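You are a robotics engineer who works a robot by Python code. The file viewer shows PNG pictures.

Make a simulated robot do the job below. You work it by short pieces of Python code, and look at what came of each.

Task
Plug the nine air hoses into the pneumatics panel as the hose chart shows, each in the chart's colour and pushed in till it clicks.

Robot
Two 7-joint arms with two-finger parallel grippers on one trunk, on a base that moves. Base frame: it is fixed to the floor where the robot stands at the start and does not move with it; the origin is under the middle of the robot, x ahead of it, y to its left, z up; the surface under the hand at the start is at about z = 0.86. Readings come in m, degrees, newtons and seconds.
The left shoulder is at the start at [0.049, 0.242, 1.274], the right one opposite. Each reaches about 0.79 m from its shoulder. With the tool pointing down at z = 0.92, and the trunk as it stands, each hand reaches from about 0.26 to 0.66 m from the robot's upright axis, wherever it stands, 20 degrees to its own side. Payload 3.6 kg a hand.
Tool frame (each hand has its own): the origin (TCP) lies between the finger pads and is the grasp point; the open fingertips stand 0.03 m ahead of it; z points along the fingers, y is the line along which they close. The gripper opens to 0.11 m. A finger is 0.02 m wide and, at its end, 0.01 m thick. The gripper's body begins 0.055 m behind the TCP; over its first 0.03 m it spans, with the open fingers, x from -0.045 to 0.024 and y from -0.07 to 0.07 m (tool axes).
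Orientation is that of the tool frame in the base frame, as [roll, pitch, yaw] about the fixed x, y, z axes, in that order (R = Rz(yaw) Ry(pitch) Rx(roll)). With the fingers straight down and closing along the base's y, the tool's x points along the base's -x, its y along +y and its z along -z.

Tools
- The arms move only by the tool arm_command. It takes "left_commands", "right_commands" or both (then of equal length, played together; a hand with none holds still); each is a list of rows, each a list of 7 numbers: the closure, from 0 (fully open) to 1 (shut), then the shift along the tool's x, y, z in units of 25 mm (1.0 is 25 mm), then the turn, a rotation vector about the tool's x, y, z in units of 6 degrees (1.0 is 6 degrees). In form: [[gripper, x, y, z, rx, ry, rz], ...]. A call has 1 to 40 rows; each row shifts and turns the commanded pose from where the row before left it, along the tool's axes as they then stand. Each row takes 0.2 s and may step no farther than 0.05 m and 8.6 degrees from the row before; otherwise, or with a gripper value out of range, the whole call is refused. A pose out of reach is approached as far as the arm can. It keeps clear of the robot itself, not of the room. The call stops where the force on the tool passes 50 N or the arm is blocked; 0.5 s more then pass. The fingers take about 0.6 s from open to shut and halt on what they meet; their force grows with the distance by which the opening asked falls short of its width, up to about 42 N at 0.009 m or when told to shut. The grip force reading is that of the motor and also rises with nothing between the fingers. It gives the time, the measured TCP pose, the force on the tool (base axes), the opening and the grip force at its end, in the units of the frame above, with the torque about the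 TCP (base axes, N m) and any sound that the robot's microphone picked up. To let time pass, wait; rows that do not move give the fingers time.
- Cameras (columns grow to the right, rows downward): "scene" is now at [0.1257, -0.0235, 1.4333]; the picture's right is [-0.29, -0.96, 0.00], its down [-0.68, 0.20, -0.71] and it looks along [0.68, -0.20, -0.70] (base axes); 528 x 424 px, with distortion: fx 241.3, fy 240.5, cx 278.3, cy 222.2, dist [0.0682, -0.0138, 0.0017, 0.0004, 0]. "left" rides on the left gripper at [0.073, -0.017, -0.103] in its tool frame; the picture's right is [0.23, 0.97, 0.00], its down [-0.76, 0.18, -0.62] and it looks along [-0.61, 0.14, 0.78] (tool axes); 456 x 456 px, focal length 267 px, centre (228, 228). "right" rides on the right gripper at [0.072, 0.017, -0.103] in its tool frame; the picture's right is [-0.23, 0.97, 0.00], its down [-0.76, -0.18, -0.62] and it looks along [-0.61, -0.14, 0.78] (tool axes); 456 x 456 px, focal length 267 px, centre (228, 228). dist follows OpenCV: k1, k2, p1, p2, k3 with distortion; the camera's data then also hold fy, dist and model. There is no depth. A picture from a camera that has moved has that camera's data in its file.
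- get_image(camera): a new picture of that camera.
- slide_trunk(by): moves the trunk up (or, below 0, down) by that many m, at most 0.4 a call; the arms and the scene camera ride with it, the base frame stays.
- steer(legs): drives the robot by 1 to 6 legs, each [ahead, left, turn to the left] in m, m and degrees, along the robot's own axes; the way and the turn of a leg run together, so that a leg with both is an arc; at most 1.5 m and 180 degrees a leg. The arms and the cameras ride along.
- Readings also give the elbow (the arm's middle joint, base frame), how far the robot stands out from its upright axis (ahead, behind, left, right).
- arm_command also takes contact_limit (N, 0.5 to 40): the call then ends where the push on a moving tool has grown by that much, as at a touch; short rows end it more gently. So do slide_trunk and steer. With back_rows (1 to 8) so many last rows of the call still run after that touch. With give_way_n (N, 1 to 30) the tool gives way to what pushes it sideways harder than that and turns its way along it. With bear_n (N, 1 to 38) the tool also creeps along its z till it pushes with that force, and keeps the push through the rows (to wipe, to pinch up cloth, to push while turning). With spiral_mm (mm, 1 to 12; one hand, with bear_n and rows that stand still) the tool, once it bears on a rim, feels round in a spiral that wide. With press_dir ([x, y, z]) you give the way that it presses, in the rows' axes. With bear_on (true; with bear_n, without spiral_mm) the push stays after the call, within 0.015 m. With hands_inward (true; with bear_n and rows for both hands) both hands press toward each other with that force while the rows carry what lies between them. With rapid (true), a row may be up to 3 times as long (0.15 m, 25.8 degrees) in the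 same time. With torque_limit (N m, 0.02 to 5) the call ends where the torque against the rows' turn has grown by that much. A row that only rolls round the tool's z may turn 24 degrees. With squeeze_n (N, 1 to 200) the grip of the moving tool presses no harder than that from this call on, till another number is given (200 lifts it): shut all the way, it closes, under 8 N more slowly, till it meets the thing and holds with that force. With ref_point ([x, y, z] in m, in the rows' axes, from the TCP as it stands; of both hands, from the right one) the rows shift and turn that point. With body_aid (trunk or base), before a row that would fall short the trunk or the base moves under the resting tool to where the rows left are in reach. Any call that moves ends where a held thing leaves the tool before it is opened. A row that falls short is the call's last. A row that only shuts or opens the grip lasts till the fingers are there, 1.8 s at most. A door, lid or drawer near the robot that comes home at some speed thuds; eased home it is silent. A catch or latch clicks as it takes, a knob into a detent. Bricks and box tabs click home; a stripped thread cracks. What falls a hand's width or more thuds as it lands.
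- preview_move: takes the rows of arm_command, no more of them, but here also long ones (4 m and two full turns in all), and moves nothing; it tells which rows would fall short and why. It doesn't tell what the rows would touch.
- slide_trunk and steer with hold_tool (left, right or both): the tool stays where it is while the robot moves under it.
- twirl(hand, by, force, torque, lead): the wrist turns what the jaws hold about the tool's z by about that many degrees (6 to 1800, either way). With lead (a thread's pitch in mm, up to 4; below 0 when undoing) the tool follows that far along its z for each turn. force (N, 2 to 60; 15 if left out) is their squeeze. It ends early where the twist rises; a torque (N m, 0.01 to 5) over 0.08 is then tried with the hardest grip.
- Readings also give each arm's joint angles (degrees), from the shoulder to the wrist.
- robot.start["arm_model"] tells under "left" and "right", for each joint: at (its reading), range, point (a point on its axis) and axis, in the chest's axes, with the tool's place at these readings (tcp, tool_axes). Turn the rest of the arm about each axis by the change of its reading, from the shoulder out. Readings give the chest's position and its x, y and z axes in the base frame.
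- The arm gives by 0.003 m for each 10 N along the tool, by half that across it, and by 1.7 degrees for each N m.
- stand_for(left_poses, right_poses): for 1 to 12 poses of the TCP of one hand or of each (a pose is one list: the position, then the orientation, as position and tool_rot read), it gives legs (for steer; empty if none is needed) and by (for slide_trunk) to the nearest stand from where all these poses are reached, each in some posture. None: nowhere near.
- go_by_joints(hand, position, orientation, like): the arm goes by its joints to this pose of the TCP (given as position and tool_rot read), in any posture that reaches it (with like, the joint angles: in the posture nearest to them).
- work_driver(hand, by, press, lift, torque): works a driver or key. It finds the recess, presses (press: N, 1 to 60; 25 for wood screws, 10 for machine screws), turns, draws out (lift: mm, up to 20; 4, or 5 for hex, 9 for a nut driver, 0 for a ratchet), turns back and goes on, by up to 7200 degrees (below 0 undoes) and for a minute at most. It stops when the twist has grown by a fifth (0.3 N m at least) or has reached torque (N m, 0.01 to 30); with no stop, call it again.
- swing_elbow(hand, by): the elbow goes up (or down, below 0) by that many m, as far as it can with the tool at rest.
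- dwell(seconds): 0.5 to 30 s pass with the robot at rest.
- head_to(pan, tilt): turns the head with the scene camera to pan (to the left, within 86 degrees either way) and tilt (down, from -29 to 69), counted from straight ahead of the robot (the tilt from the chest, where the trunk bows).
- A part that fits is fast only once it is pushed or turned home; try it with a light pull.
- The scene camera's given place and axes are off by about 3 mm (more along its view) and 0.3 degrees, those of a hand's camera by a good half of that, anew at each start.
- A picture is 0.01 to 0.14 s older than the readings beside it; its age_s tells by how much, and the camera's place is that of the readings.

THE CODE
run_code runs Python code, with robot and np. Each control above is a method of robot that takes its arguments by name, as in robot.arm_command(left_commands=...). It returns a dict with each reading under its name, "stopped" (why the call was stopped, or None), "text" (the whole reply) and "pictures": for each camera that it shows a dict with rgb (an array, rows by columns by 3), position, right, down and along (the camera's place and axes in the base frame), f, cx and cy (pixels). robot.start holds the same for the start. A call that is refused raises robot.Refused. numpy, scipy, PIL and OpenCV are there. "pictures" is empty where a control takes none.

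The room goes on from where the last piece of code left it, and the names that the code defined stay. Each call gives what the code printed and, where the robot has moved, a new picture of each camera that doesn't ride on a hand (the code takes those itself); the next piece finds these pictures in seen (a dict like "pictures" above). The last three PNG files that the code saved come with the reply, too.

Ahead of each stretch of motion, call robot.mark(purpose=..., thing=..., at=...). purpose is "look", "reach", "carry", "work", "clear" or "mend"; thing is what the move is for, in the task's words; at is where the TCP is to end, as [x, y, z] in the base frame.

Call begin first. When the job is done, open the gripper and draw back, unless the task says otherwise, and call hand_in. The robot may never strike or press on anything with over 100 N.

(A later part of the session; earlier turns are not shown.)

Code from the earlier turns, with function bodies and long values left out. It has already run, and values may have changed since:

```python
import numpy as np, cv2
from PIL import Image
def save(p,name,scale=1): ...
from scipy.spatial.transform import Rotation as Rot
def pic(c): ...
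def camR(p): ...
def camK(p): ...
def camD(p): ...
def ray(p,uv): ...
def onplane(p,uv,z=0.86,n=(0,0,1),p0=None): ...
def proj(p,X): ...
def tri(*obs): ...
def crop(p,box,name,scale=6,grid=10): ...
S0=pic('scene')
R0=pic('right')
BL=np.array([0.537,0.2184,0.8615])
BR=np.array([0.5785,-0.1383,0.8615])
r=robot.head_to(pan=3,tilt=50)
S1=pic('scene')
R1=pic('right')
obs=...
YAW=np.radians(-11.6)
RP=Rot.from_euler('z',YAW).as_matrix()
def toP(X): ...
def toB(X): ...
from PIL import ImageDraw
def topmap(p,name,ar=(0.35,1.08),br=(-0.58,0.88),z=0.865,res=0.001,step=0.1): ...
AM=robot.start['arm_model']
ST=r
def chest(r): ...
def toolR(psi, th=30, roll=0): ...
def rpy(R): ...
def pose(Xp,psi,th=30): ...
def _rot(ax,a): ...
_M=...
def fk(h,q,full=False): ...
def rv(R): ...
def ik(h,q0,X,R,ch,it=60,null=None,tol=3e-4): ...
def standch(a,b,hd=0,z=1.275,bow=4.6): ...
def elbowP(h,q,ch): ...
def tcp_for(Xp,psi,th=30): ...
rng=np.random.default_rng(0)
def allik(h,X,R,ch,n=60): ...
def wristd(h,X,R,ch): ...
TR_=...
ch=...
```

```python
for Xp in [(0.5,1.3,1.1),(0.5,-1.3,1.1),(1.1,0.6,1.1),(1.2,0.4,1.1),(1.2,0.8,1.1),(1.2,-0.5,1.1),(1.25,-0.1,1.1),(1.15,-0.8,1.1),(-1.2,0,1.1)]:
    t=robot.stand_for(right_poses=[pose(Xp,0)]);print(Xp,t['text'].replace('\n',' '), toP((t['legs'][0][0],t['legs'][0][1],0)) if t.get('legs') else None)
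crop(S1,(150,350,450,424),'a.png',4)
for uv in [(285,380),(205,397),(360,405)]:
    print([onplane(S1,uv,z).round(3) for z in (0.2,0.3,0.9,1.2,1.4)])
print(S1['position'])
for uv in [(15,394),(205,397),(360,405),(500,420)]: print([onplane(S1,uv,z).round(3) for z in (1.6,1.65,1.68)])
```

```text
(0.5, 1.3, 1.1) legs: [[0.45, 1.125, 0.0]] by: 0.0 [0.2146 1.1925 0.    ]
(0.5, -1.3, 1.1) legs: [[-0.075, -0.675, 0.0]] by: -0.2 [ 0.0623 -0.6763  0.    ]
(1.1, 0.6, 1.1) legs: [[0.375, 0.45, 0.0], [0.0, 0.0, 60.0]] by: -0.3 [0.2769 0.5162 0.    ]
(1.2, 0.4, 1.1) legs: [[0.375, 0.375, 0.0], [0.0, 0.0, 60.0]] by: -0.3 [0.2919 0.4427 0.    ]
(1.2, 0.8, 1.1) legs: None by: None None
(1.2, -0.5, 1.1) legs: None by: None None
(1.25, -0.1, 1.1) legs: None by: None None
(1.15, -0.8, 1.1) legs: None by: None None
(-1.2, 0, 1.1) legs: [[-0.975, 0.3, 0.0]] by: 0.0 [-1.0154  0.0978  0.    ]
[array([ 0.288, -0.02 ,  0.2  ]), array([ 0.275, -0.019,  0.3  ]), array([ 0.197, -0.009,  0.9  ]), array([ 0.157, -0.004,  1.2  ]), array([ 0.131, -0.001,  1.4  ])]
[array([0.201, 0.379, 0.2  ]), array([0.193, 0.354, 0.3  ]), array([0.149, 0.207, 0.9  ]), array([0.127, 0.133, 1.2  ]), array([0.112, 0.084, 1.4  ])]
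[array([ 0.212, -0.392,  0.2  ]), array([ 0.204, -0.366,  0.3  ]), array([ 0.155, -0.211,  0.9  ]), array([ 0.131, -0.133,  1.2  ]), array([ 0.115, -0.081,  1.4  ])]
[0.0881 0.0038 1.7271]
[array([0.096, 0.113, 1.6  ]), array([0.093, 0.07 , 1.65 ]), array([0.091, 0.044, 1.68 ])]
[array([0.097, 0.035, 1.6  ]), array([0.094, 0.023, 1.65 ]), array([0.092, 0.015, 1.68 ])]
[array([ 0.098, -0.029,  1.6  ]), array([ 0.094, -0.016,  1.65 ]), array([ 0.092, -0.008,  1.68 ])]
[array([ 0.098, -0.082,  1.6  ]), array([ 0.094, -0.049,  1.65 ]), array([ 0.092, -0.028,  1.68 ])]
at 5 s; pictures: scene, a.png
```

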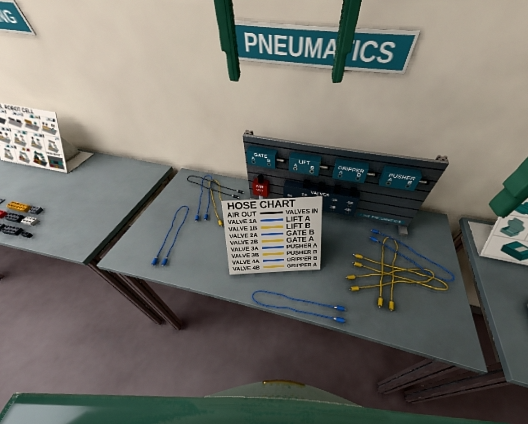

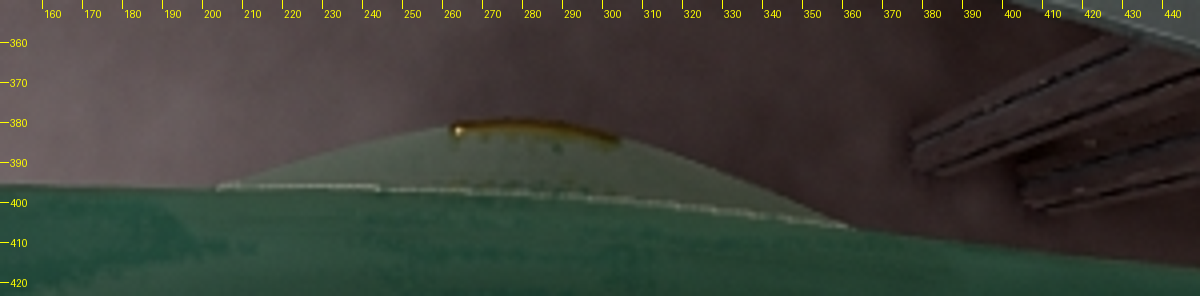

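```python
from scipy.interpolate import PchipInterpolator
import time
RD=np.diag([-1.,1,-1]); GZ=0.026
def upd(r):
    global ST
    if 'left_position' in r: ST=r
    return r
def show(r,h=None):
    upd(r)
    s='t=%.1f stopped=%s'%(r['time'],r['stopped'])
    for k in ([h] if h else ['left','right']):
        s+='\n %s par=%s F=%s T=%s open=%.4f grip=%.1f q=%s elbow=%s'%(k,cur(k).round(4),toP(r[k+'_contact_force']).round(1),toP(r[k+'_torque']).round(2),r[k+'_opening'],r[k+'_grip_force'],np.round(r[k+'_joint angles']).astype(int),toP(r[k+'_elbow']).round(3))
    known=('time','left_','right_','trunk travel','robot x','stands out','chest ','head pan')
    for ln in r['text'].split('\n'):
        if ln and not ln.startswith(known): s+='\n  >> '+ln
    print(s);return r
def meas(h): return np.array(ST[h+'_position'],float),Rot.from_euler('xyz',ST[h+'_tool_rot'],degrees=True).as_matrix()
PSI={'left':0.,'right':0.}
def par2pose(w):
    # w = a,b,z of the grip point (GZ ahead of the TCP), psi, lean, roll  (panel axes)
    R=RP@Rot.from_euler('ZXY',[w[3],w[5],-w[4]],degrees=True).as_matrix()@RD
    return toB(w[:3])-GZ*R[:,2],R
def pose2par(X,R,near=0):
    ps,ro,mt=Rot.from_matrix(RP.T@R@RD).as_euler('ZXY',degrees=True)
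    ps+=360*round((near-ps)/360);return np.r_[toP(X+GZ*R[:,2]),ps,-mt,ro]
def cur(h):
    w=pose2par(*meas(h),near=PSI[h]);return w
def base_now():
    x,y,hd=ST['robot x, y, heading'];p=toP((x,y,0));return np.array([p[0],p[1],hd-np.degrees(YAW)])
def drive_to(a,b,hd,**kw):
    x,y,h0=ST['robot x, y, heading'];T=toB((a,b,0));d=Rot.from_euler('z',-h0,degrees=True).apply(T-[x,y,0])
    dt=hd+np.degrees(YAW)-h0;t=np.radians(dt)
    if abs(t)>1e-3:   # a leg with a turn is an arc
        M=np.array([[np.sin(t),np.cos(t)-1],[1-np.cos(t),np.sin(t)]])/t;d=np.linalg.solve(M,d[:2])
    r=upd(robot.steer(legs=[[float(d[0]),float(d[1]),float(dt)]],**kw));print('base',base_now(),r['stopped'],r['time']);return r
robot.mark(purpose="reach",thing="air hoses on the table",at=[0.52,-0.30,1.25])
r=drive_to(0.23,0.08,5)
show(r)
if not r['stopped']:
    r=show(robot.slide_trunk(by=-0.30));print(r['chest position'],r['chest axes'],r['stands out'])
    r=upd(robot.head_to(pan=-25,tilt=48))
S2=pic('scene');save(S2,'a.png',2.5)
```

```text
base [0.229  0.0795 4.9   ] None 8.8
t=8.8 stopped=None
 left par=[ 0.6373  0.1242  1.6184  5.2    -0.     -0.    ] F=[0.6 0.4 0.8] T=[ 0.06 -0.01 -0.01] open=0.1101 grip=0.0 q=[ 132    7 -104   71  -89  120 -159] elbow=[0.466 0.35  1.779]
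 right par=[ 0.5454 -0.1863  1.5264  5.1    -0.      0.1   ] F=[ 0.3  0.8 -0.2] T=[-0.03  0.01  0.02] open=0.1099 grip=0.0 q=[  0 143  13 126 164 -81  56] elbow=[ 0.315 -0.342  1.83 ]
t=12.9 stopped=None
 left par=[0.6383 0.1246 1.32   5.2    0.1    0.    ] F=[-0.2  1.   0. ] T=[-0.01 -0.02  0.01] open=0.1101 grip=0.1 q=[ 137   10 -100   78  -90  120 -153] elbow=[0.488 0.368 1.481]
 right par=[ 0.546  -0.1867  1.2279  5.1002  0.1     0.1   ] F=[-1.2  0.4  1.1] T=[ 0.02 -0.01 -0.02] open=0.1099 grip=0.1 q=[ 10 139  14 131 164 -85  61] elbow=[ 0.323 -0.357  1.513]
[0.2683, 0.0259, 1.2743] [[0.9902, -0.1145, -0.0799], [0.1149, 0.9934, 0.0001], [0.0794, -0.0093, 0.9968]] [0.466, 0.302, 0.333, 0.519]
at 14 s; pictures: scene, a.png
```

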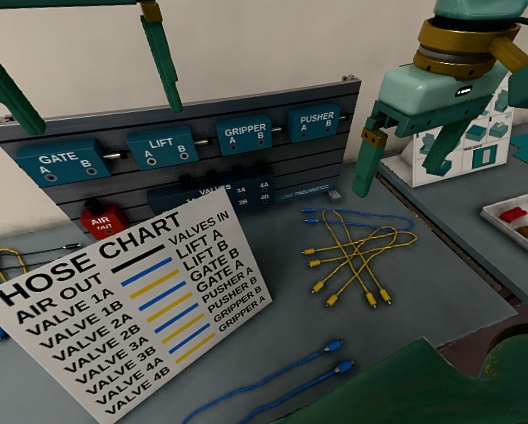

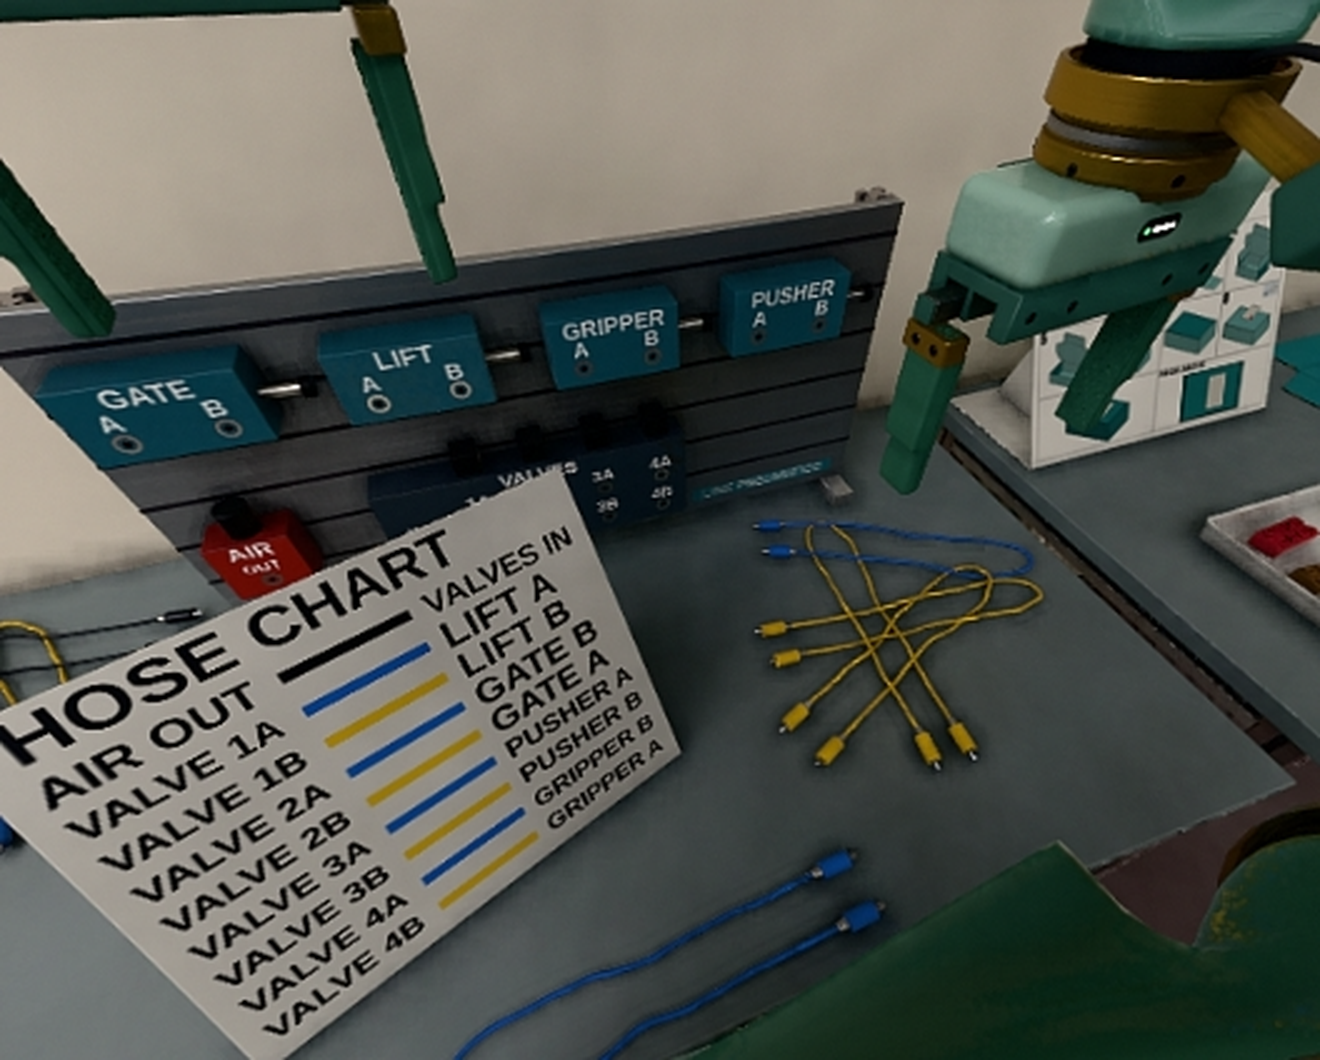

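```python
R2=pic('right');L2=pic('left')
print(proj(S2,R2['position']))
X,R=meas('right')
def tool_of(Xb,h='right'):
    X,R=meas(h);return R.T@(Xb-X)
for uv in [(508,77),(509,101),(520,108),(527,108),(516,67)]:
    print(uv,[tool_of(onplane(S2,uv,n=R[:,1],p0=X+R[:,1]*y)).round(3) for y in (0.04,0.03)])
print('finger',[tool_of(onplane(S2,uv,n=R[:,1],p0=X+R[:,1]*y)).round(4) for uv,y in [((422.5,165.5),-0.055),((435,172),-0.055),((352,188),0.065),((361,197),0.065)]])
crop(S2,(340,0,528,210),'a.png',5)
crop(S2,(30,100,350,245),'b.png',4)
save(R2,'c.png',2.5)
```

```text
[523.6709  89.9983]
(508, 77) [array([ 0.07 ,  0.04 , -0.115]), array([ 0.065,  0.03 , -0.112])]
(509, 101) [array([ 0.079,  0.04 , -0.103]), array([ 0.075,  0.03 , -0.1  ])]
(520, 108) [array([ 0.087,  0.04 , -0.102]), array([ 0.083,  0.03 , -0.098])]
(527, 108) [array([ 0.091,  0.04 , -0.103]), array([ 0.087,  0.03 , -0.099])]
(516, 67) [array([ 0.07 ,  0.04 , -0.121]), array([ 0.066,  0.03 , -0.119])]
finger [array([-0.008 , -0.055 ,  0.0314]), array([ 0.0122, -0.055 ,  0.0295]), array([-0.0093,  0.065 ,  0.0307]), array([0.0095, 0.065 , 0.0313])]
at 14 s; pictures: a.png, b.png, c.png
```

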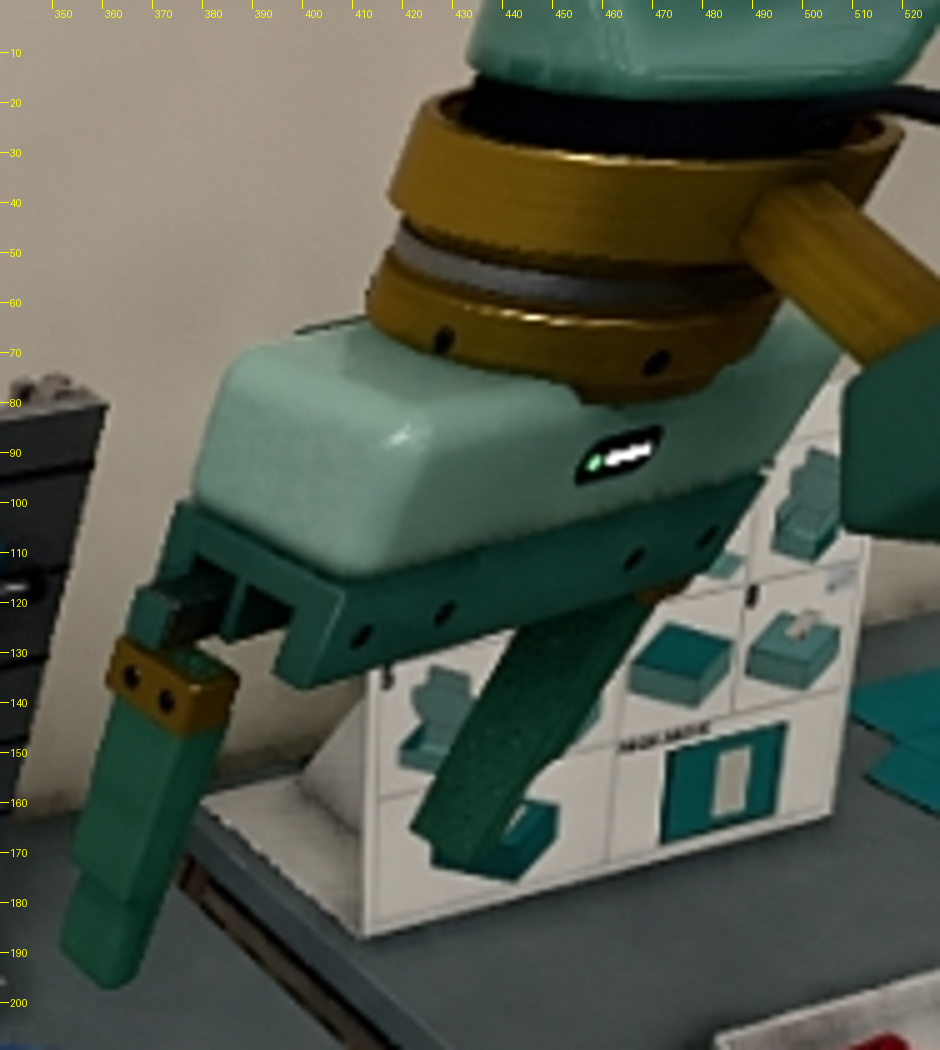

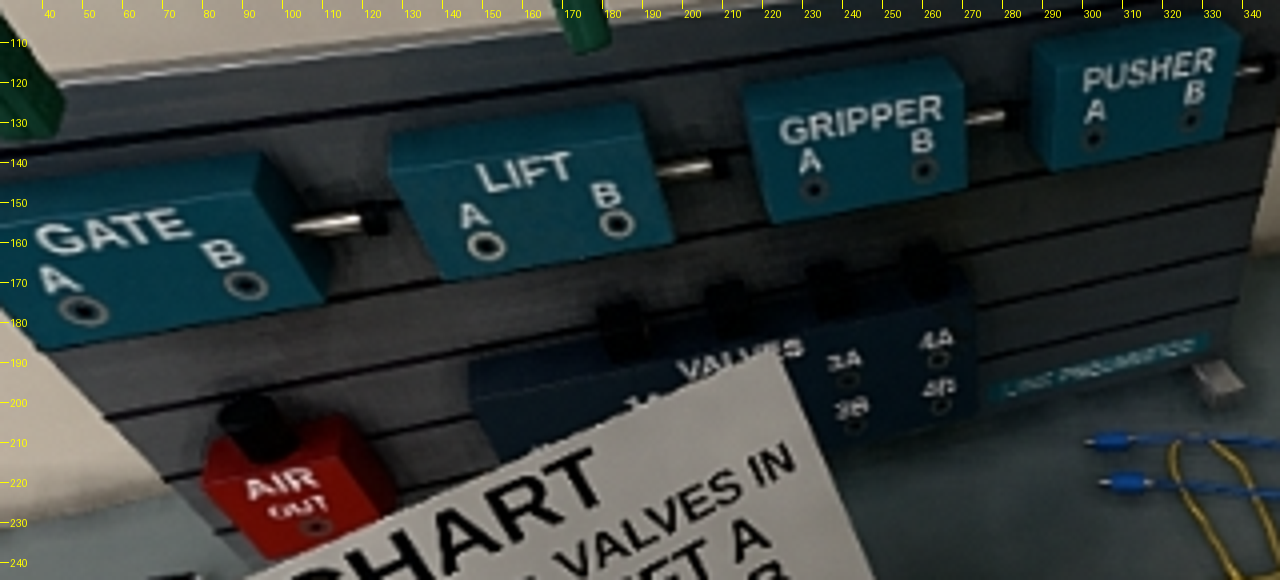

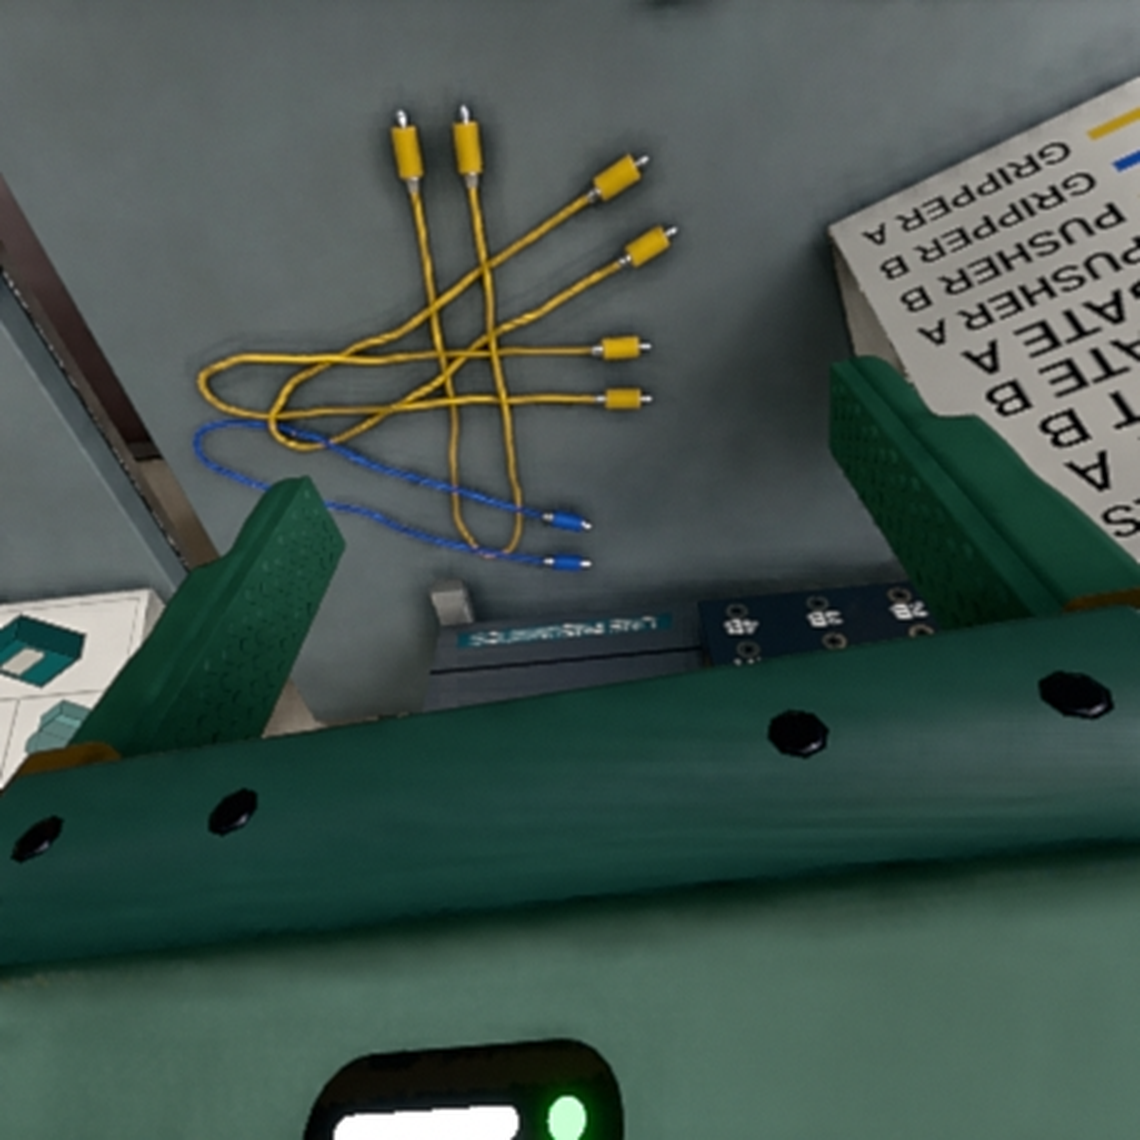

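```python
add=dict(gateA=(S2,(50.2,177)),gateB=(S2,(91,170.6)),liftA=(S2,(151,160.8)),liftB=(S2,(183.6,155.2)),gripA=(S2,(233,146.7)),gripB=(S2,(260.3,141.8)),pushA=(S2,(302.7,134)),pushB=(S2,(327,129.7)),v3A=(S2,(241.3,194.3)),v4A=(S2,(263.8,189)),v3B=(S2,(242.8,205.8)),v4B=(S2,(264.3,200.4)),air=(S2,(108.2,231)))
add2=dict(v4B=(294.3,243.6),v4A=(298.8,259.2),v3B=(326.5,240.8),v3A=(333,255.8))
for k in add:
    o=obs[k]+[add[k]]+([(R2,add2[k])] if k in add2 else [])
    X,e_=tri(*o);print(k,toP(X),e_,'| scene only',toP(tri(*[x for x in o if 'dist' in x[0]])[0]))
crop(R2,(140,30,290,180),'a.png',7)
crop(R2,(260,215,390,280),'b.png',8)
topmap(R2,'c.png',ar=(0.45,0.9),br=(-0.52,-0.05),z=0.868,res=0.0004,step=0.05)
```

```text
gateA [0.8589 0.3281 1.1298] [0.0017, 0.0024, 0.0047, 0.0013] | scene only [0.8573 0.3291 1.1305]
gateB [0.8608 0.2632 1.1285] [0.0015, 0.0019, 0.0041, 0.001] | scene only [0.8609 0.2647 1.1283]
liftA [0.8565 0.1533 1.1306] [0.0017, 0.003, 0.0052, 0.0012] | scene only [0.8624 0.1563 1.127 ]
liftB [0.8567 0.087  1.1312] [0.0031, 0.005, 0.002] | scene only [0.8492 0.0889 1.1357]
gripA [ 0.8603 -0.0216  1.1282] [0.0023, 0.0024, 0.0059, 0.0014] | scene only [ 0.8572 -0.0194  1.1295]
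gripB [ 0.8591 -0.0855  1.1283] [0.0007, 0.0006, 0.0007] | scene only [ 0.8591 -0.0855  1.1283]
pushA [ 0.8693 -0.1993  1.1212] [0.0029, 0.0024, 0.0037, 0.0013] | scene only [ 0.8581 -0.1942  1.1284]
pushB [ 0.8698 -0.2665  1.1212] [0.0025, 0.0024, 0.0024, 0.0015] | scene only [ 0.8582 -0.2606  1.1278]
v3A [ 0.873  -0.0235  0.9726] [0.0009, 0.0022, 0.001, 0.0021] | scene only [ 0.8667 -0.0228  0.9766]
v4A [ 0.8717 -0.0894  0.9725] [0.0015, 0.0015, 0.0031, 0.0013, 0.0019] | scene only [ 0.859  -0.0868  0.982 ]
v3B [ 0.8721 -0.0233  0.9279] [0.0005, 0.0021, 0.0008, 0.0018] | scene only [ 0.8676 -0.0227  0.9313]
v4B [ 0.8724 -0.0901  0.9274] [0.0019, 0.0023, 0.0003, 0.0007] | scene only [ 0.8654 -0.088   0.9337]
air [0.8657 0.3128 0.9563] [0.0026, 0.0043, 0.0025] | scene only [0.8536 0.3098 0.9669]
at 14 s; pictures: a.png, b.png, c.png
```

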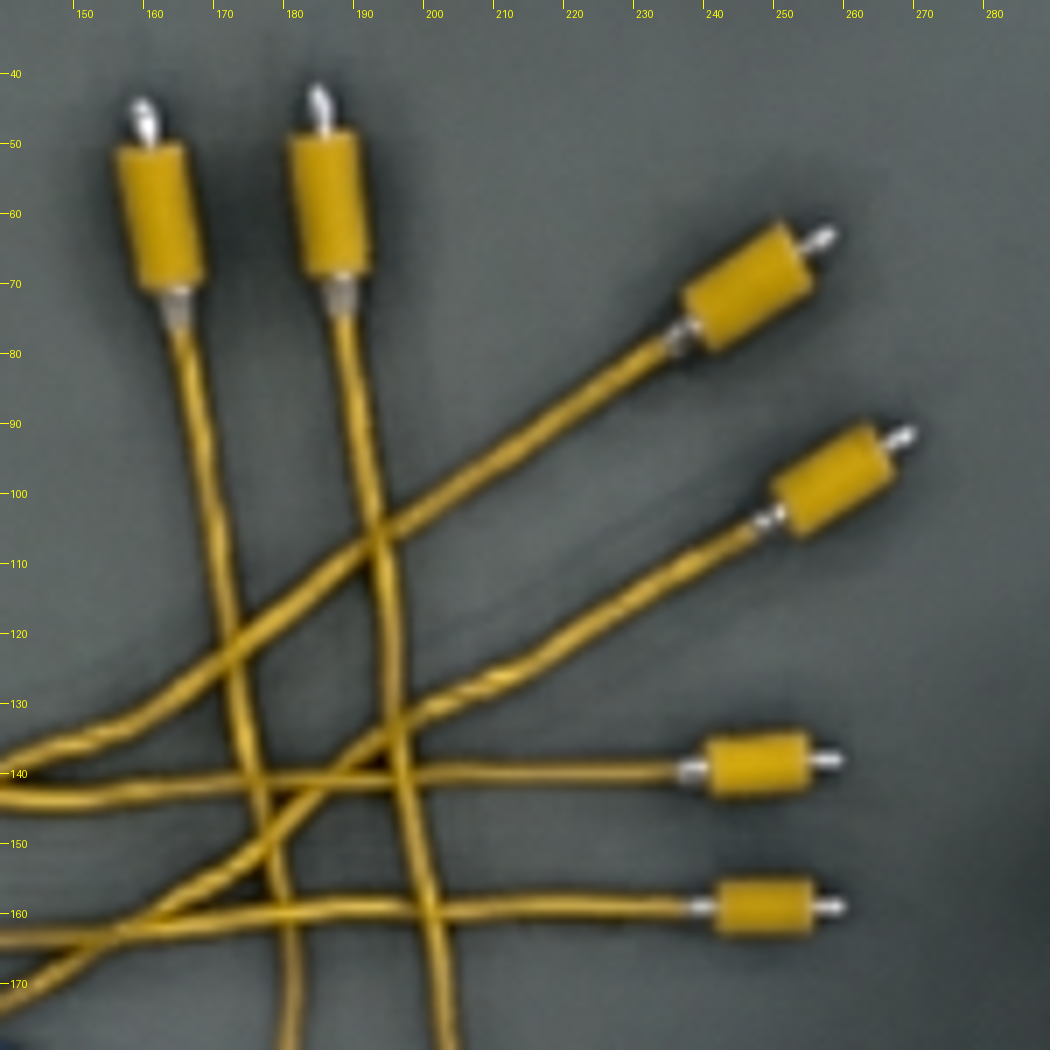

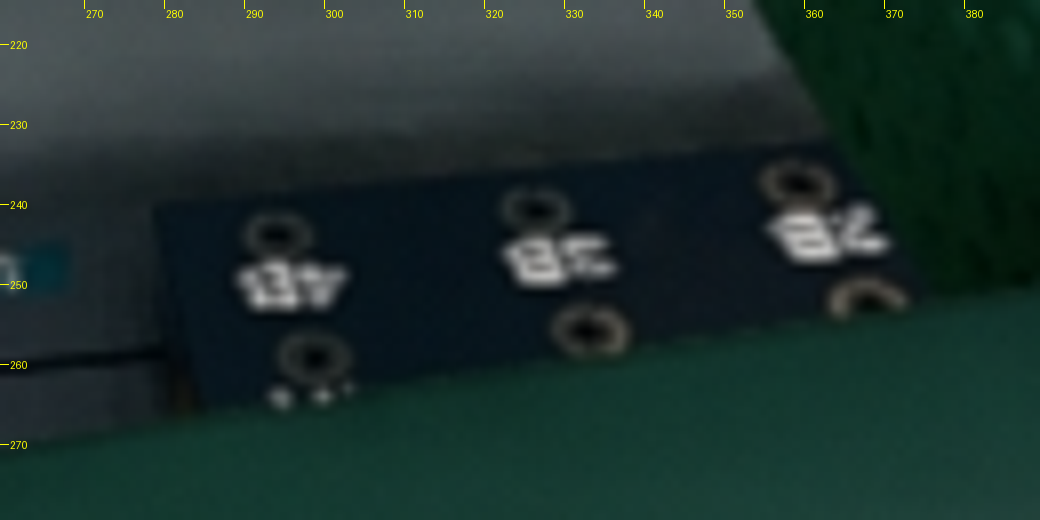

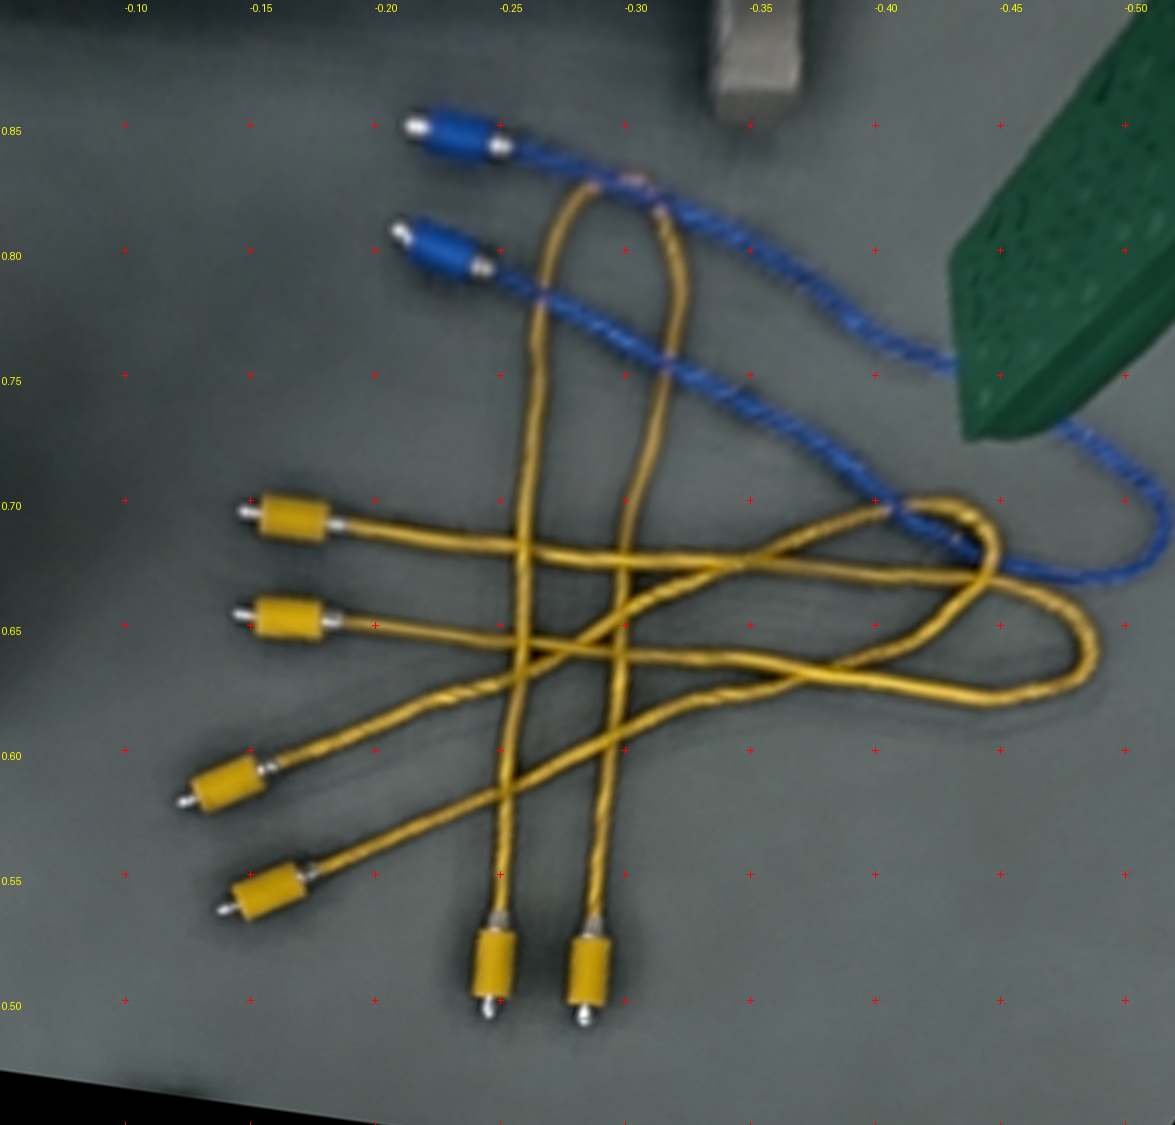

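```python
TH=28.; ZT=0.86
def sample(W,vt=0.04,vr=7.5,ease=True,nmin=1):
    # smooth path through waypoints W (rows of a,b,z,psi,lean,roll) -> list of params, and progress (0..len-1)
    W=np.array(W,float);d=[0]
    for u,v in zip(W[:-1],W[1:]):
        d.append(d[-1]+max(np.linalg.norm(v[:3]-u[:3])/vt,np.linalg.norm(v[3:]-u[3:])/vr,1e-3))
    d=np.array(d);f=PchipInterpolator(d,W,axis=0) if len(W)>2 else (lambda s:W[0]+np.outer(s/d[-1],W[1]-W[0]))
    s=np.linspace(0,d[-1],400);Q=f(s);PS=[par2pose(q) for q in Q]
    c=np.r_[0,np.cumsum([max(np.linalg.norm(PS[i+1][0]-PS[i][0])/vt,np.degrees(np.linalg.norm(rv(PS[i][1].T@PS[i+1][1])))/vr,1e-9) for i in range(399)])]
    L=c[-1]
    n=max(nmin,int(np.ceil(L+(1.0 if ease and L>1.5 else 0))))
    w=np.ones(n)
    if ease and n>=3: w[0]=0.55;w[-1]=0.45
    t=np.cumsum(w)/w.sum()*L;ss=np.interp(t,c,s)
    return f(ss),np.interp(ss,d,np.arange(len(W)))
GRIP={'left':0.,'right':0.}
def mkrows(h,W,g=None,start=None,**kw):
    w0=cur(h) if start is None else np.array(start,float)
    Q,pr=sample([w0]+[np.array(w,float) for w in W],**kw);X,R=par2pose(w0);rows=[]
    for q,p in zip(Q,pr):
        X2,R2_=par2pose(q);gg=GRIP[h] if g is None else (g(p) if callable(g) else g)
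        rows.append([float(gg)]+list(map(float,R.T@(X2-X)/0.025))+list(map(float,np.degrees(rv(R.T@R2_))/6)));X,R=X2,R2_
    return rows,Q
def clo(op): return float(np.clip(1-op/0.11,0,1))
def send(h,rows,psi=None,quiet=False,**kw):
    for i in range(0,len(rows),40):
        r=upd(robot.arm_command(**{h+'_commands':rows[i:i+40]},**kw));GRIP[h]=rows[i:i+40][-1][0]
        if r['stopped']: break
    if psi is not None: PSI[h]=psi
    if not quiet or r['stopped']: show(r,h)
    return r
def move(h,W,g=None,hold=0,vt=0.04,vr=7.5,ease=True,nmin=1,quiet=False,**kw):
    rows,Q=mkrows(h,W,g,vt=vt,vr=vr,ease=ease,nmin=nmin);rows+=[[rows[-1][0],0,0,0,0,0,0]]*hold
    return send(h,rows,psi=Q[-1][3],quiet=quiet,**kw)
def prev(h,W,**kw):
    rows,Q=mkrows(h,W,**kw);t=robot.preview_move(**{h+'_commands':rows[:40]})['text'];print('preview',len(rows),'rows:',t);return t
# chart model in panel axes: front bottom centre, facing-away heading
CH0=dict(c=(toP(BL)+toP(BR))[:2]/2,psi=float(np.degrees(np.arctan2(*(lambda v:(-v[0],v[1]))((toP(BL)-toP(BR))[:2])))));CH=dict(CH0);print(CH0)
def chart_pts(CH):
    t=np.radians(CH['psi']);n=np.array([np.cos(t),np.sin(t),0]);u=np.array([-np.sin(t),np.cos(t),0]);c=np.r_[CH['c'],ZT];pts=[]
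    for y in np.linspace(-0.18,0.18,37):
        for s in np.linspace(0,0.3,31): pts.append(c+u*y+s*(0.5*n+[0,0,0.866]))
        for s in np.linspace(0,0.19,12): pts.append(c+u*y+s*n+[0,0,0.004])
    return np.array(pts)
from scipy.spatial import cKDTree
def spheres(h,q,ch):
    t,Rt,pts,axs=fk(h,q,True);S=[]
    for i,j,rad,nm in [(1,3,0.055,'upper'),(3,4,0.052,'elbow'),(4,5,0.047,'fore'),(5,6,0.043,'wrist')]:
        for s in np.linspace(0,1,8 if nm in('upper','fore') else 4): S.append((pts[i]+s*(pts[j]-pts[i]),rad,nm))
    for y in (-0.035,0,0.035):
        for z in (-0.072,-0.095): S.append((t+Rt@[0,y,z],0.03,'body'))
    S.append((t+Rt@[0.078,0.017*(1 if h=='right' else -1),-0.11],0.025,'cam'))
    return toP(np.array([s[0] for s in S])@ch[1].T+ch[0]),np.array([s[1] for s in S]),[s[2] for s in S]
def clear(h,q,ch,tree):
    C,rad,nm=spheres(h,q,ch);out={}
    d=tree.query(C)[0]-rad;i=d.argmin();out['chart']=(d[i],nm[i])
    lo=np.array([0.865,-0.36,0.8]);hi=np.array([0.94,0.38,1.215]);d=np.linalg.norm(np.maximum(0,np.maximum(lo-C,C-hi)),axis=1)-rad;i=d.argmin();out['panel']=(d[i],nm[i])
    d=np.minimum(C[:,2]-ZT,1.05-C[:,0])-rad;i=d.argmin();out['table/wall']=(d[i],nm[i]);return out
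def sim(h,W,q0=None,start=None,ch=None,verbose=True):
    ch=ch or chest(ST);q=np.array(ST[h+'_joint angles'] if q0 is None else q0,float);tree=cKDTree(chart_pts(CH))
    Q,_=sample([cur(h) if start is None else start]+list(W),vt=0.03,vr=6);worst={};bad=0;mj=0
    for k,w in enumerate(Q):
        q2,ok=ik(h,q,*par2pose(w),ch);mj=max(mj,np.abs(q2-q).max());q=q2;bad+=not ok
        for kk,v in clear(h,q,ch,tree).items():
            if kk not in worst or v[0]<worst[kk][0]: worst[kk]=(round(float(v[0]),3),v[1],k)
    if verbose: print('sim n',len(Q),'bad',bad,'maxjump %.0f'%mj,'q',q.round(0),'elbow',elbowP(h,q,ch).round(2),worst)
    return q,bad,worst
PORT=dict(v4B=(0.869,-0.090,0.929),v4A=(0.869,-0.090,0.974))
w0=np.array([0.5865,-0.1413,0.868+0.07,112.7,TH,0]);ch=chest(ST)
for q in allik('right',*par2pose(w0),ch,80):
    if q[5]<0:
        print(q.round(0),elbowP('right',q,ch).round(2));sim('right',[w0-[0,0,0.07,0,0,0],w0,[0.76,-0.1,0.94,10,TH,0],[0.853,-0.09,0.929,0,TH,0]],q0=q,start=w0)
```

```text
{'c': array([0.5383, 0.1514]), 'psi': 18.236200274066647}
[ 35.  67. -48. 117. 118. -90. -43.] [ 0.41 -0.43  1.16]
sim n 26 bad 0 maxjump 9 q [ 52.  29. -50.  85.  61. -94.  73.] elbow [ 0.53 -0.27  1.09] {'chart': (0.056, 'body', 22), 'panel': (0.028, 'body', 25), 'table/wall': (0.071, 'body', 2)}
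[  85.   71. -107.  117.  121.  -66.  -54.] [ 0.45 -0.43  1.24]
sim n 26 bad 0 maxjump 11 q [  83.   36. -100.   85.   73.  -69.   86.] elbow [ 0.57 -0.3   1.21] {'chart': (0.056, 'body', 22), 'panel': (0.028, 'body', 25), 'table/wall': (0.071, 'body', 2)}
[ 108.   66. -135.  117.  126.  -54.  -62.] [ 0.47 -0.42  1.29]
sim n 26 bad 0 maxjump 13 q [  96.   32. -121.   85.   77.  -56.   90.] elbow [ 0.59 -0.28  1.26] {'chart': (0.056, 'body', 22), 'panel': (0.028, 'body', 25), 'table/wall': (0.071, 'body', 2)}
[-64. 119.  33. 117. 130. -47. -68.] [ 0.48 -0.41  1.31]
sim n 26 bad 13 maxjump 22 q [-64. 145.  27.  91. 162.  10. -23.] elbow [ 0.57 -0.3   1.35] {'chart': (0.094, 'body', 21), 'panel': (0.01, 'body', 25), 'table/wall': (0.078, 'body', 2)}
[ 111.  -21.  140.  117.  -70.  -84. -169.] [ 0.58 -0.04  1.34]
sim n 26 bad 14 maxjump 13 q [106. -21. 145.  75. -79. -38. -47.] elbow [ 0.59 -0.04  1.31] {'chart': (0.09, 'fore', 25), 'panel': (0.0, 'body', 25), 'table/wall': (0.071, 'body', 2)}
[ -52.  138.    9.  117.  162.  -29. -102.] [ 0.53 -0.35  1.38]
sim n 26 bad 13 maxjump 7 q [-64. 145.  27.  91. 162.  10. -23.] elbow [ 0.57 -0.3   1.35] {'chart': (0.094, 'body', 21), 'panel': (0.01, 'body', 25), 'table/wall': (0.078, 'body', 2)}
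at 14 s; pictures: none, as the robot has not moved
```

```python
def jointcheck(h,q1):
    q0=np.array(ST[h+'_joint angles']);ch=chest(ST);tree=cKDTree(chart_pts(CH));worst={};tp=[]
    for s in np.linspace(0,1,30):
        q=q0+s*(np.array(q1)-q0);t,Rt=fk(h,q);tp.append(toP(ch[0]+ch[1]@(t+0.03*Rt[:,2])))
        for kk,v in clear(h,q,ch,tree).items():
            if kk not in worst or v[0]<worst[kk][0]: worst[kk]=(round(float(v[0]),3),v[1],round(s,2))
    tp=np.array(tp);print('joint path',worst,'tip range',tp.min(0).round(3),tp.max(0).round(3));return worst,tp
def gojoints(h,w,like):
    X,R=par2pose(w);r=upd(robot.go_by_joints(hand=h,position=list(map(float,X)),orientation=list(map(float,rpy(R))),like=list(map(float,like))));PSI[h]=w[3];return show(r,h)
def mark(purpose,thing,w): robot.mark(purpose=purpose,thing=thing,at=[round(float(v),4) for v in par2pose(w)[0]])
q1,ok=ik('right',[95,69,-120,117,123,-60,-58],*par2pose(w0),ch);print(q1,ok)
wo,tp=jointcheck('right',q1)
if min(v[0] for v in wo.values())>0.03 and tp[:,2].min()>0.9:
    mark('reach','yellow hose plug',w0-[0,0,0.07,0,0,0])
    gojoints('right',w0,q1)
    R3=pic('right');save(R3,'a.png',2.2)
```

```text
[  95.6712   69.2445 -120.1169  116.6142  122.8185  -60.9013  -57.1626] True
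joint path {'chart': (0.15, 'body', np.float64(1.0)), 'panel': (0.192, 'fore', np.float64(1.0)), 'table/wall': (0.135, 'body', np.float64(1.0))} tip range [ 0.545 -0.263  0.935] [ 0.596 -0.139  1.223]
t=18.0 stopped=None
 right par=[  0.5863  -0.1414   0.9383 112.6942  28.1001   0.1764] F=[ 0.3 -0.   0.9] T=[ 0.04 -0.   -0.04] open=0.1099 grip=0.1 q=[  92   70 -116  117  122  -62  -56] elbow=[ 0.453 -0.429  1.254]
at 18 s; pictures: scene, a.png
```

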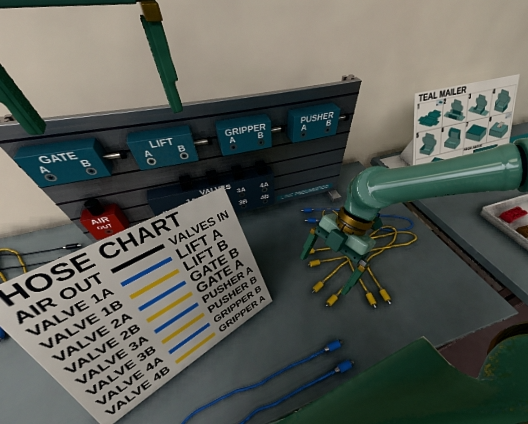

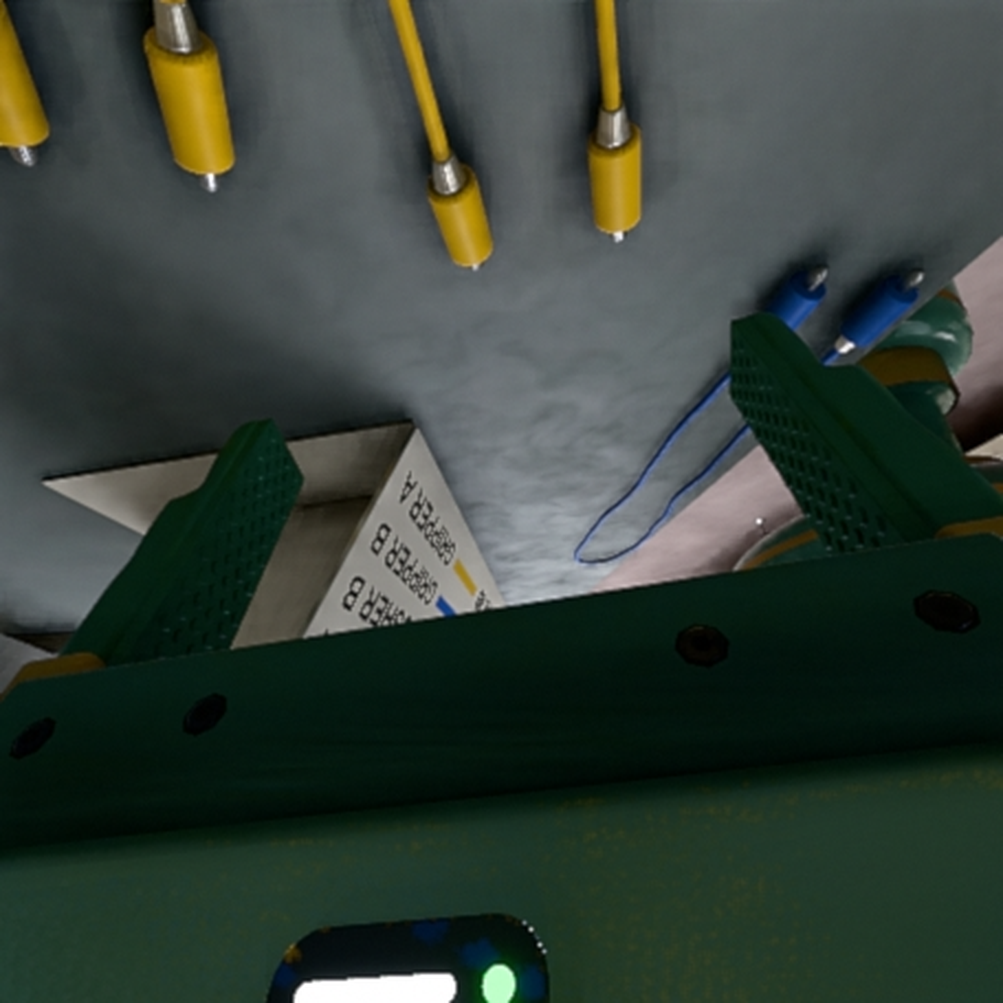

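```python
from scipy.optimize import least_squares
from scipy.spatial import ConvexHull
PR,PL=0.0075,0.027
ANG=np.linspace(0,2*np.pi,28,endpoint=False)
def ring(c,d,r):
    u=np.cross(d,[0,0,1.]);u/=np.linalg.norm(u);v=np.cross(d,u);return c+r*(np.outer(np.cos(ANG),u)+np.outer(np.sin(ANG),v))
def sdist(pts,G):
    E=ConvexHull(pts).equations;return (G@E[:,:2].T+E[:,2]).max(1)
def colmap(p,col):
    I=p['rgb'].astype(float);r,g,b=I[...,0],I[...,1],I[...,2];s=r+g+b+25
    if col=='y': return np.clip(((r-b)/s-0.03)/0.36,0,1)
    if col=='b': return np.clip(((b-np.maximum(r,0.85*g))/s-0.07)/0.20,0,1)
def pdir(psi,pit=0):
    t=np.radians(psi);e=np.radians(pit);return toB((np.cos(t)*np.cos(e),np.sin(t)*np.cos(e),np.sin(e)))
def plug_res(p,M,G,c,d,r,L):
    body=proj(p,np.vstack([ring(c-d*L/2,d,r),ring(c+d*L/2,d,r)]))
    m=1/(1+np.exp(np.clip(sdist(body,G)/0.45,-30,30)))
    return m-M
def plug_win(p,c,d,r,L,col,pad=5):
    body=proj(p,np.vstack([ring(c-d*L/2,d,r),ring(c+d*L/2,d,r)]));lo=np.maximum(body.min(0)-pad-2,0).astype(int);hi=np.minimum(body.max(0)+pad+3,p['rgb'].shape[1::-1]).astype(int)
    xx,yy=np.meshgrid(np.arange(lo[0],hi[0]),np.arange(lo[1],hi[1]));G=np.c_[xx.ravel(),yy.ravel()].astype(float)
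    fer=proj(p,np.vstack([ring(c-d*(L/2+0.02),d,0.0035),ring(c-d*L/2,d,0.0045)]))
    keep=(sdist(body,G)<pad)&(sdist(fer,G)>0.8);G=G[keep];return G,colmap(p,col)[G[:,1].astype(int),G[:,0].astype(int)]
def fit_plug(ps,col,x0,free=(0,1,3),pads=(10,6,4)):
    # x = a,b,z,psi,pitch,r,L (panel axes)
    x=np.array(list(x0)+[0,PR,PL][len(x0)-4:],float);free=list(free);sc=np.array([1e-3,1e-3,1e-3,3,3,5e-4,1e-3])
    for pad in pads:
        wins=[plug_win(p,toB(x[:3]),pdir(x[3],x[4]),x[5],x[6],col,pad) for p in ps]
        def f(v):
            y=x.copy();y[free]+=v*sc[free]
            return np.concatenate([plug_res(p,M,G,toB(y[:3]),pdir(y[3],y[4]),y[5],y[6]) for p,(G,M) in zip(ps,wins)])
        s=least_squares(f,np.zeros(len(free)),diff_step=None,loss='soft_l1',f_scale=0.5,x_scale=1.0);x[free]+=s.x*sc[free]
    return x,float(np.sqrt(np.mean(s.fun**2)))
def overlay(p,name,plugs=(),rings=(),ctr=None,half=45,scale=8,gain=1.0):
    if ctr is None: ctr=proj(p,toB(plugs[0][:3]))
    x0,y0=int(ctr[0]-half),int(ctr[1]-half)
    im=Image.fromarray(np.clip(255*(p['rgb']/255.)**(1/gain),0,255).astype(np.uint8)).crop((x0,y0,x0+2*half,y0+2*half)).resize((2*half*scale,)*2,Image.BICUBIC);D=ImageDraw.Draw(im)
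    T=lambda uv:[((u-x0+0.5)*scale,(v-y0+0.5)*scale) for u,v in uv]
    for x in plugs:
        c=toB(x[:3]);d=pdir(x[3],x[4]);r,L=x[5],x[6]
        for s,rr in [(-L/2,r),(L/2,r),(L/2+0.010,0.002),(-L/2-0.008,0.0026)]:
            uv=T(proj(p,ring(c+d*s,d,rr)));D.line(uv+uv[:1],fill=(255,0,255))
    for c,rr in rings:
        uv=T(proj(p,ring(toB(c),pdir(0),rr)));D.line(uv+uv[:1],fill=(0,255,0))
    for x in range((x0//10+1)*10,x0+2*half,10): D.line([((x-x0+.5)*scale,0),((x-x0+.5)*scale,8)],fill=(255,255,0));D.text(((x-x0+.5)*scale+2,8),str(x),fill=(255,255,0))
    for y in range((y0//10+1)*10,y0+2*half,10): D.line([(0,(y-y0+.5)*scale),(8,(y-y0+.5)*scale)],fill=(255,255,0));D.text((10,(y-y0+.5)*scale-5),str(y),fill=(255,255,0))
    if name: im.save(name)
    return im
x,e_=fit_plug([R3,R2],'y',[0.5865,-0.1413,0.868,112.7],free=(0,1,2,3,5,6));print(x,e_)
x2,e_=fit_plug([R3,R2],'y',[0.544,-0.157,0.868,113],free=(0,1,2,3,5,6));print(x2,e_)
x3,e_=fit_plug([R3,R2],'y',[0.653,-0.165,0.868,88],free=(0,1,2,3,5,6));print(x3,e_)
overlay(R3,'a.png',[x],half=40,scale=10)
```

```text
[  0.5892  -0.1383   0.861  111.9309   0.       0.0074   0.0237] 0.12936466649878522
[  0.5449  -0.1556   0.8605 113.6052   0.       0.0074   0.0253] 0.09183378779377836
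[ 0.6589 -0.164   0.8613 87.7584  0.      0.0076  0.0262] 0.11890920631494449
at 18 s; pictures: a.png
```

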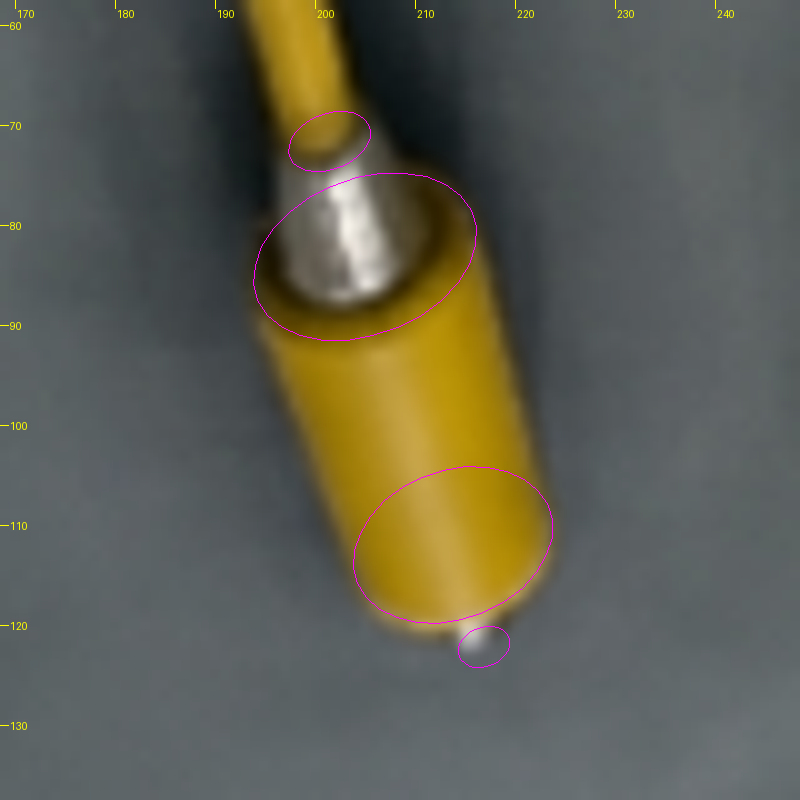

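```python
X,R=meas('right')
for y in (-0.055,0.055):
    for xx in (0.01,-0.01): print(xx,y,proj(R3,X+R@[xx,y,0.03]))
print(R.T@(R3['position']-X),R.T@camR(R3))
crop(R3,(100,175,160,235),'a.png',12);crop(R3,(315,130,375,190),'b.png',12)
for p in (R0,R1,R2,R3): print(fit_plug([p],'y',[0.5449,-0.1556,0.8605,113.6,0,0.0075,0.026]))
for p in (S0,S2): print(fit_plug([p],'y',[0.5449,-0.1556,0.8605,113.6,0,0.0075,0.026],pads=(5,4)))
```

```text
0.01 -0.055 [129.3926 193.0418]
-0.01 -0.055 [143.9901 220.3051]
0.01 0.055 [326.3028 150.9557]
-0.01 0.055 [326.514  184.4983]
[ 0.074   0.0183 -0.1022] [[-0.2284 -0.7641 -0.6033]
 [ 0.9736 -0.178  -0.143 ]
 [ 0.0019 -0.62    0.7846]]
(array([  0.5492,  -0.1569,   0.8605, 112.5569,   0.    ,   0.0075,   0.026 ]), 0.05965275073254439)
(array([  0.5481,  -0.1592,   0.8605, 111.9605,   0.    ,   0.0075,   0.026 ]), 0.07054953111843948)
(array([  0.5448,  -0.1566,   0.8605, 112.3594,   0.    ,   0.0075,   0.026 ]), 0.10281316910019489)
(array([  0.5449,  -0.1557,   0.8605, 113.7129,   0.    ,   0.0075,   0.026 ]), 0.08855321373807094)
(array([  0.5478,  -0.1564,   0.8605, 113.5067,   0.    ,   0.0075,   0.026 ]), 0.10584228218443918)
(array([  0.547 ,  -0.1555,   0.8605, 111.3847,   0.    ,   0.0075,   0.026 ]), 0.11329583404486633)
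at 18 s; pictures: a.png, b.png
```

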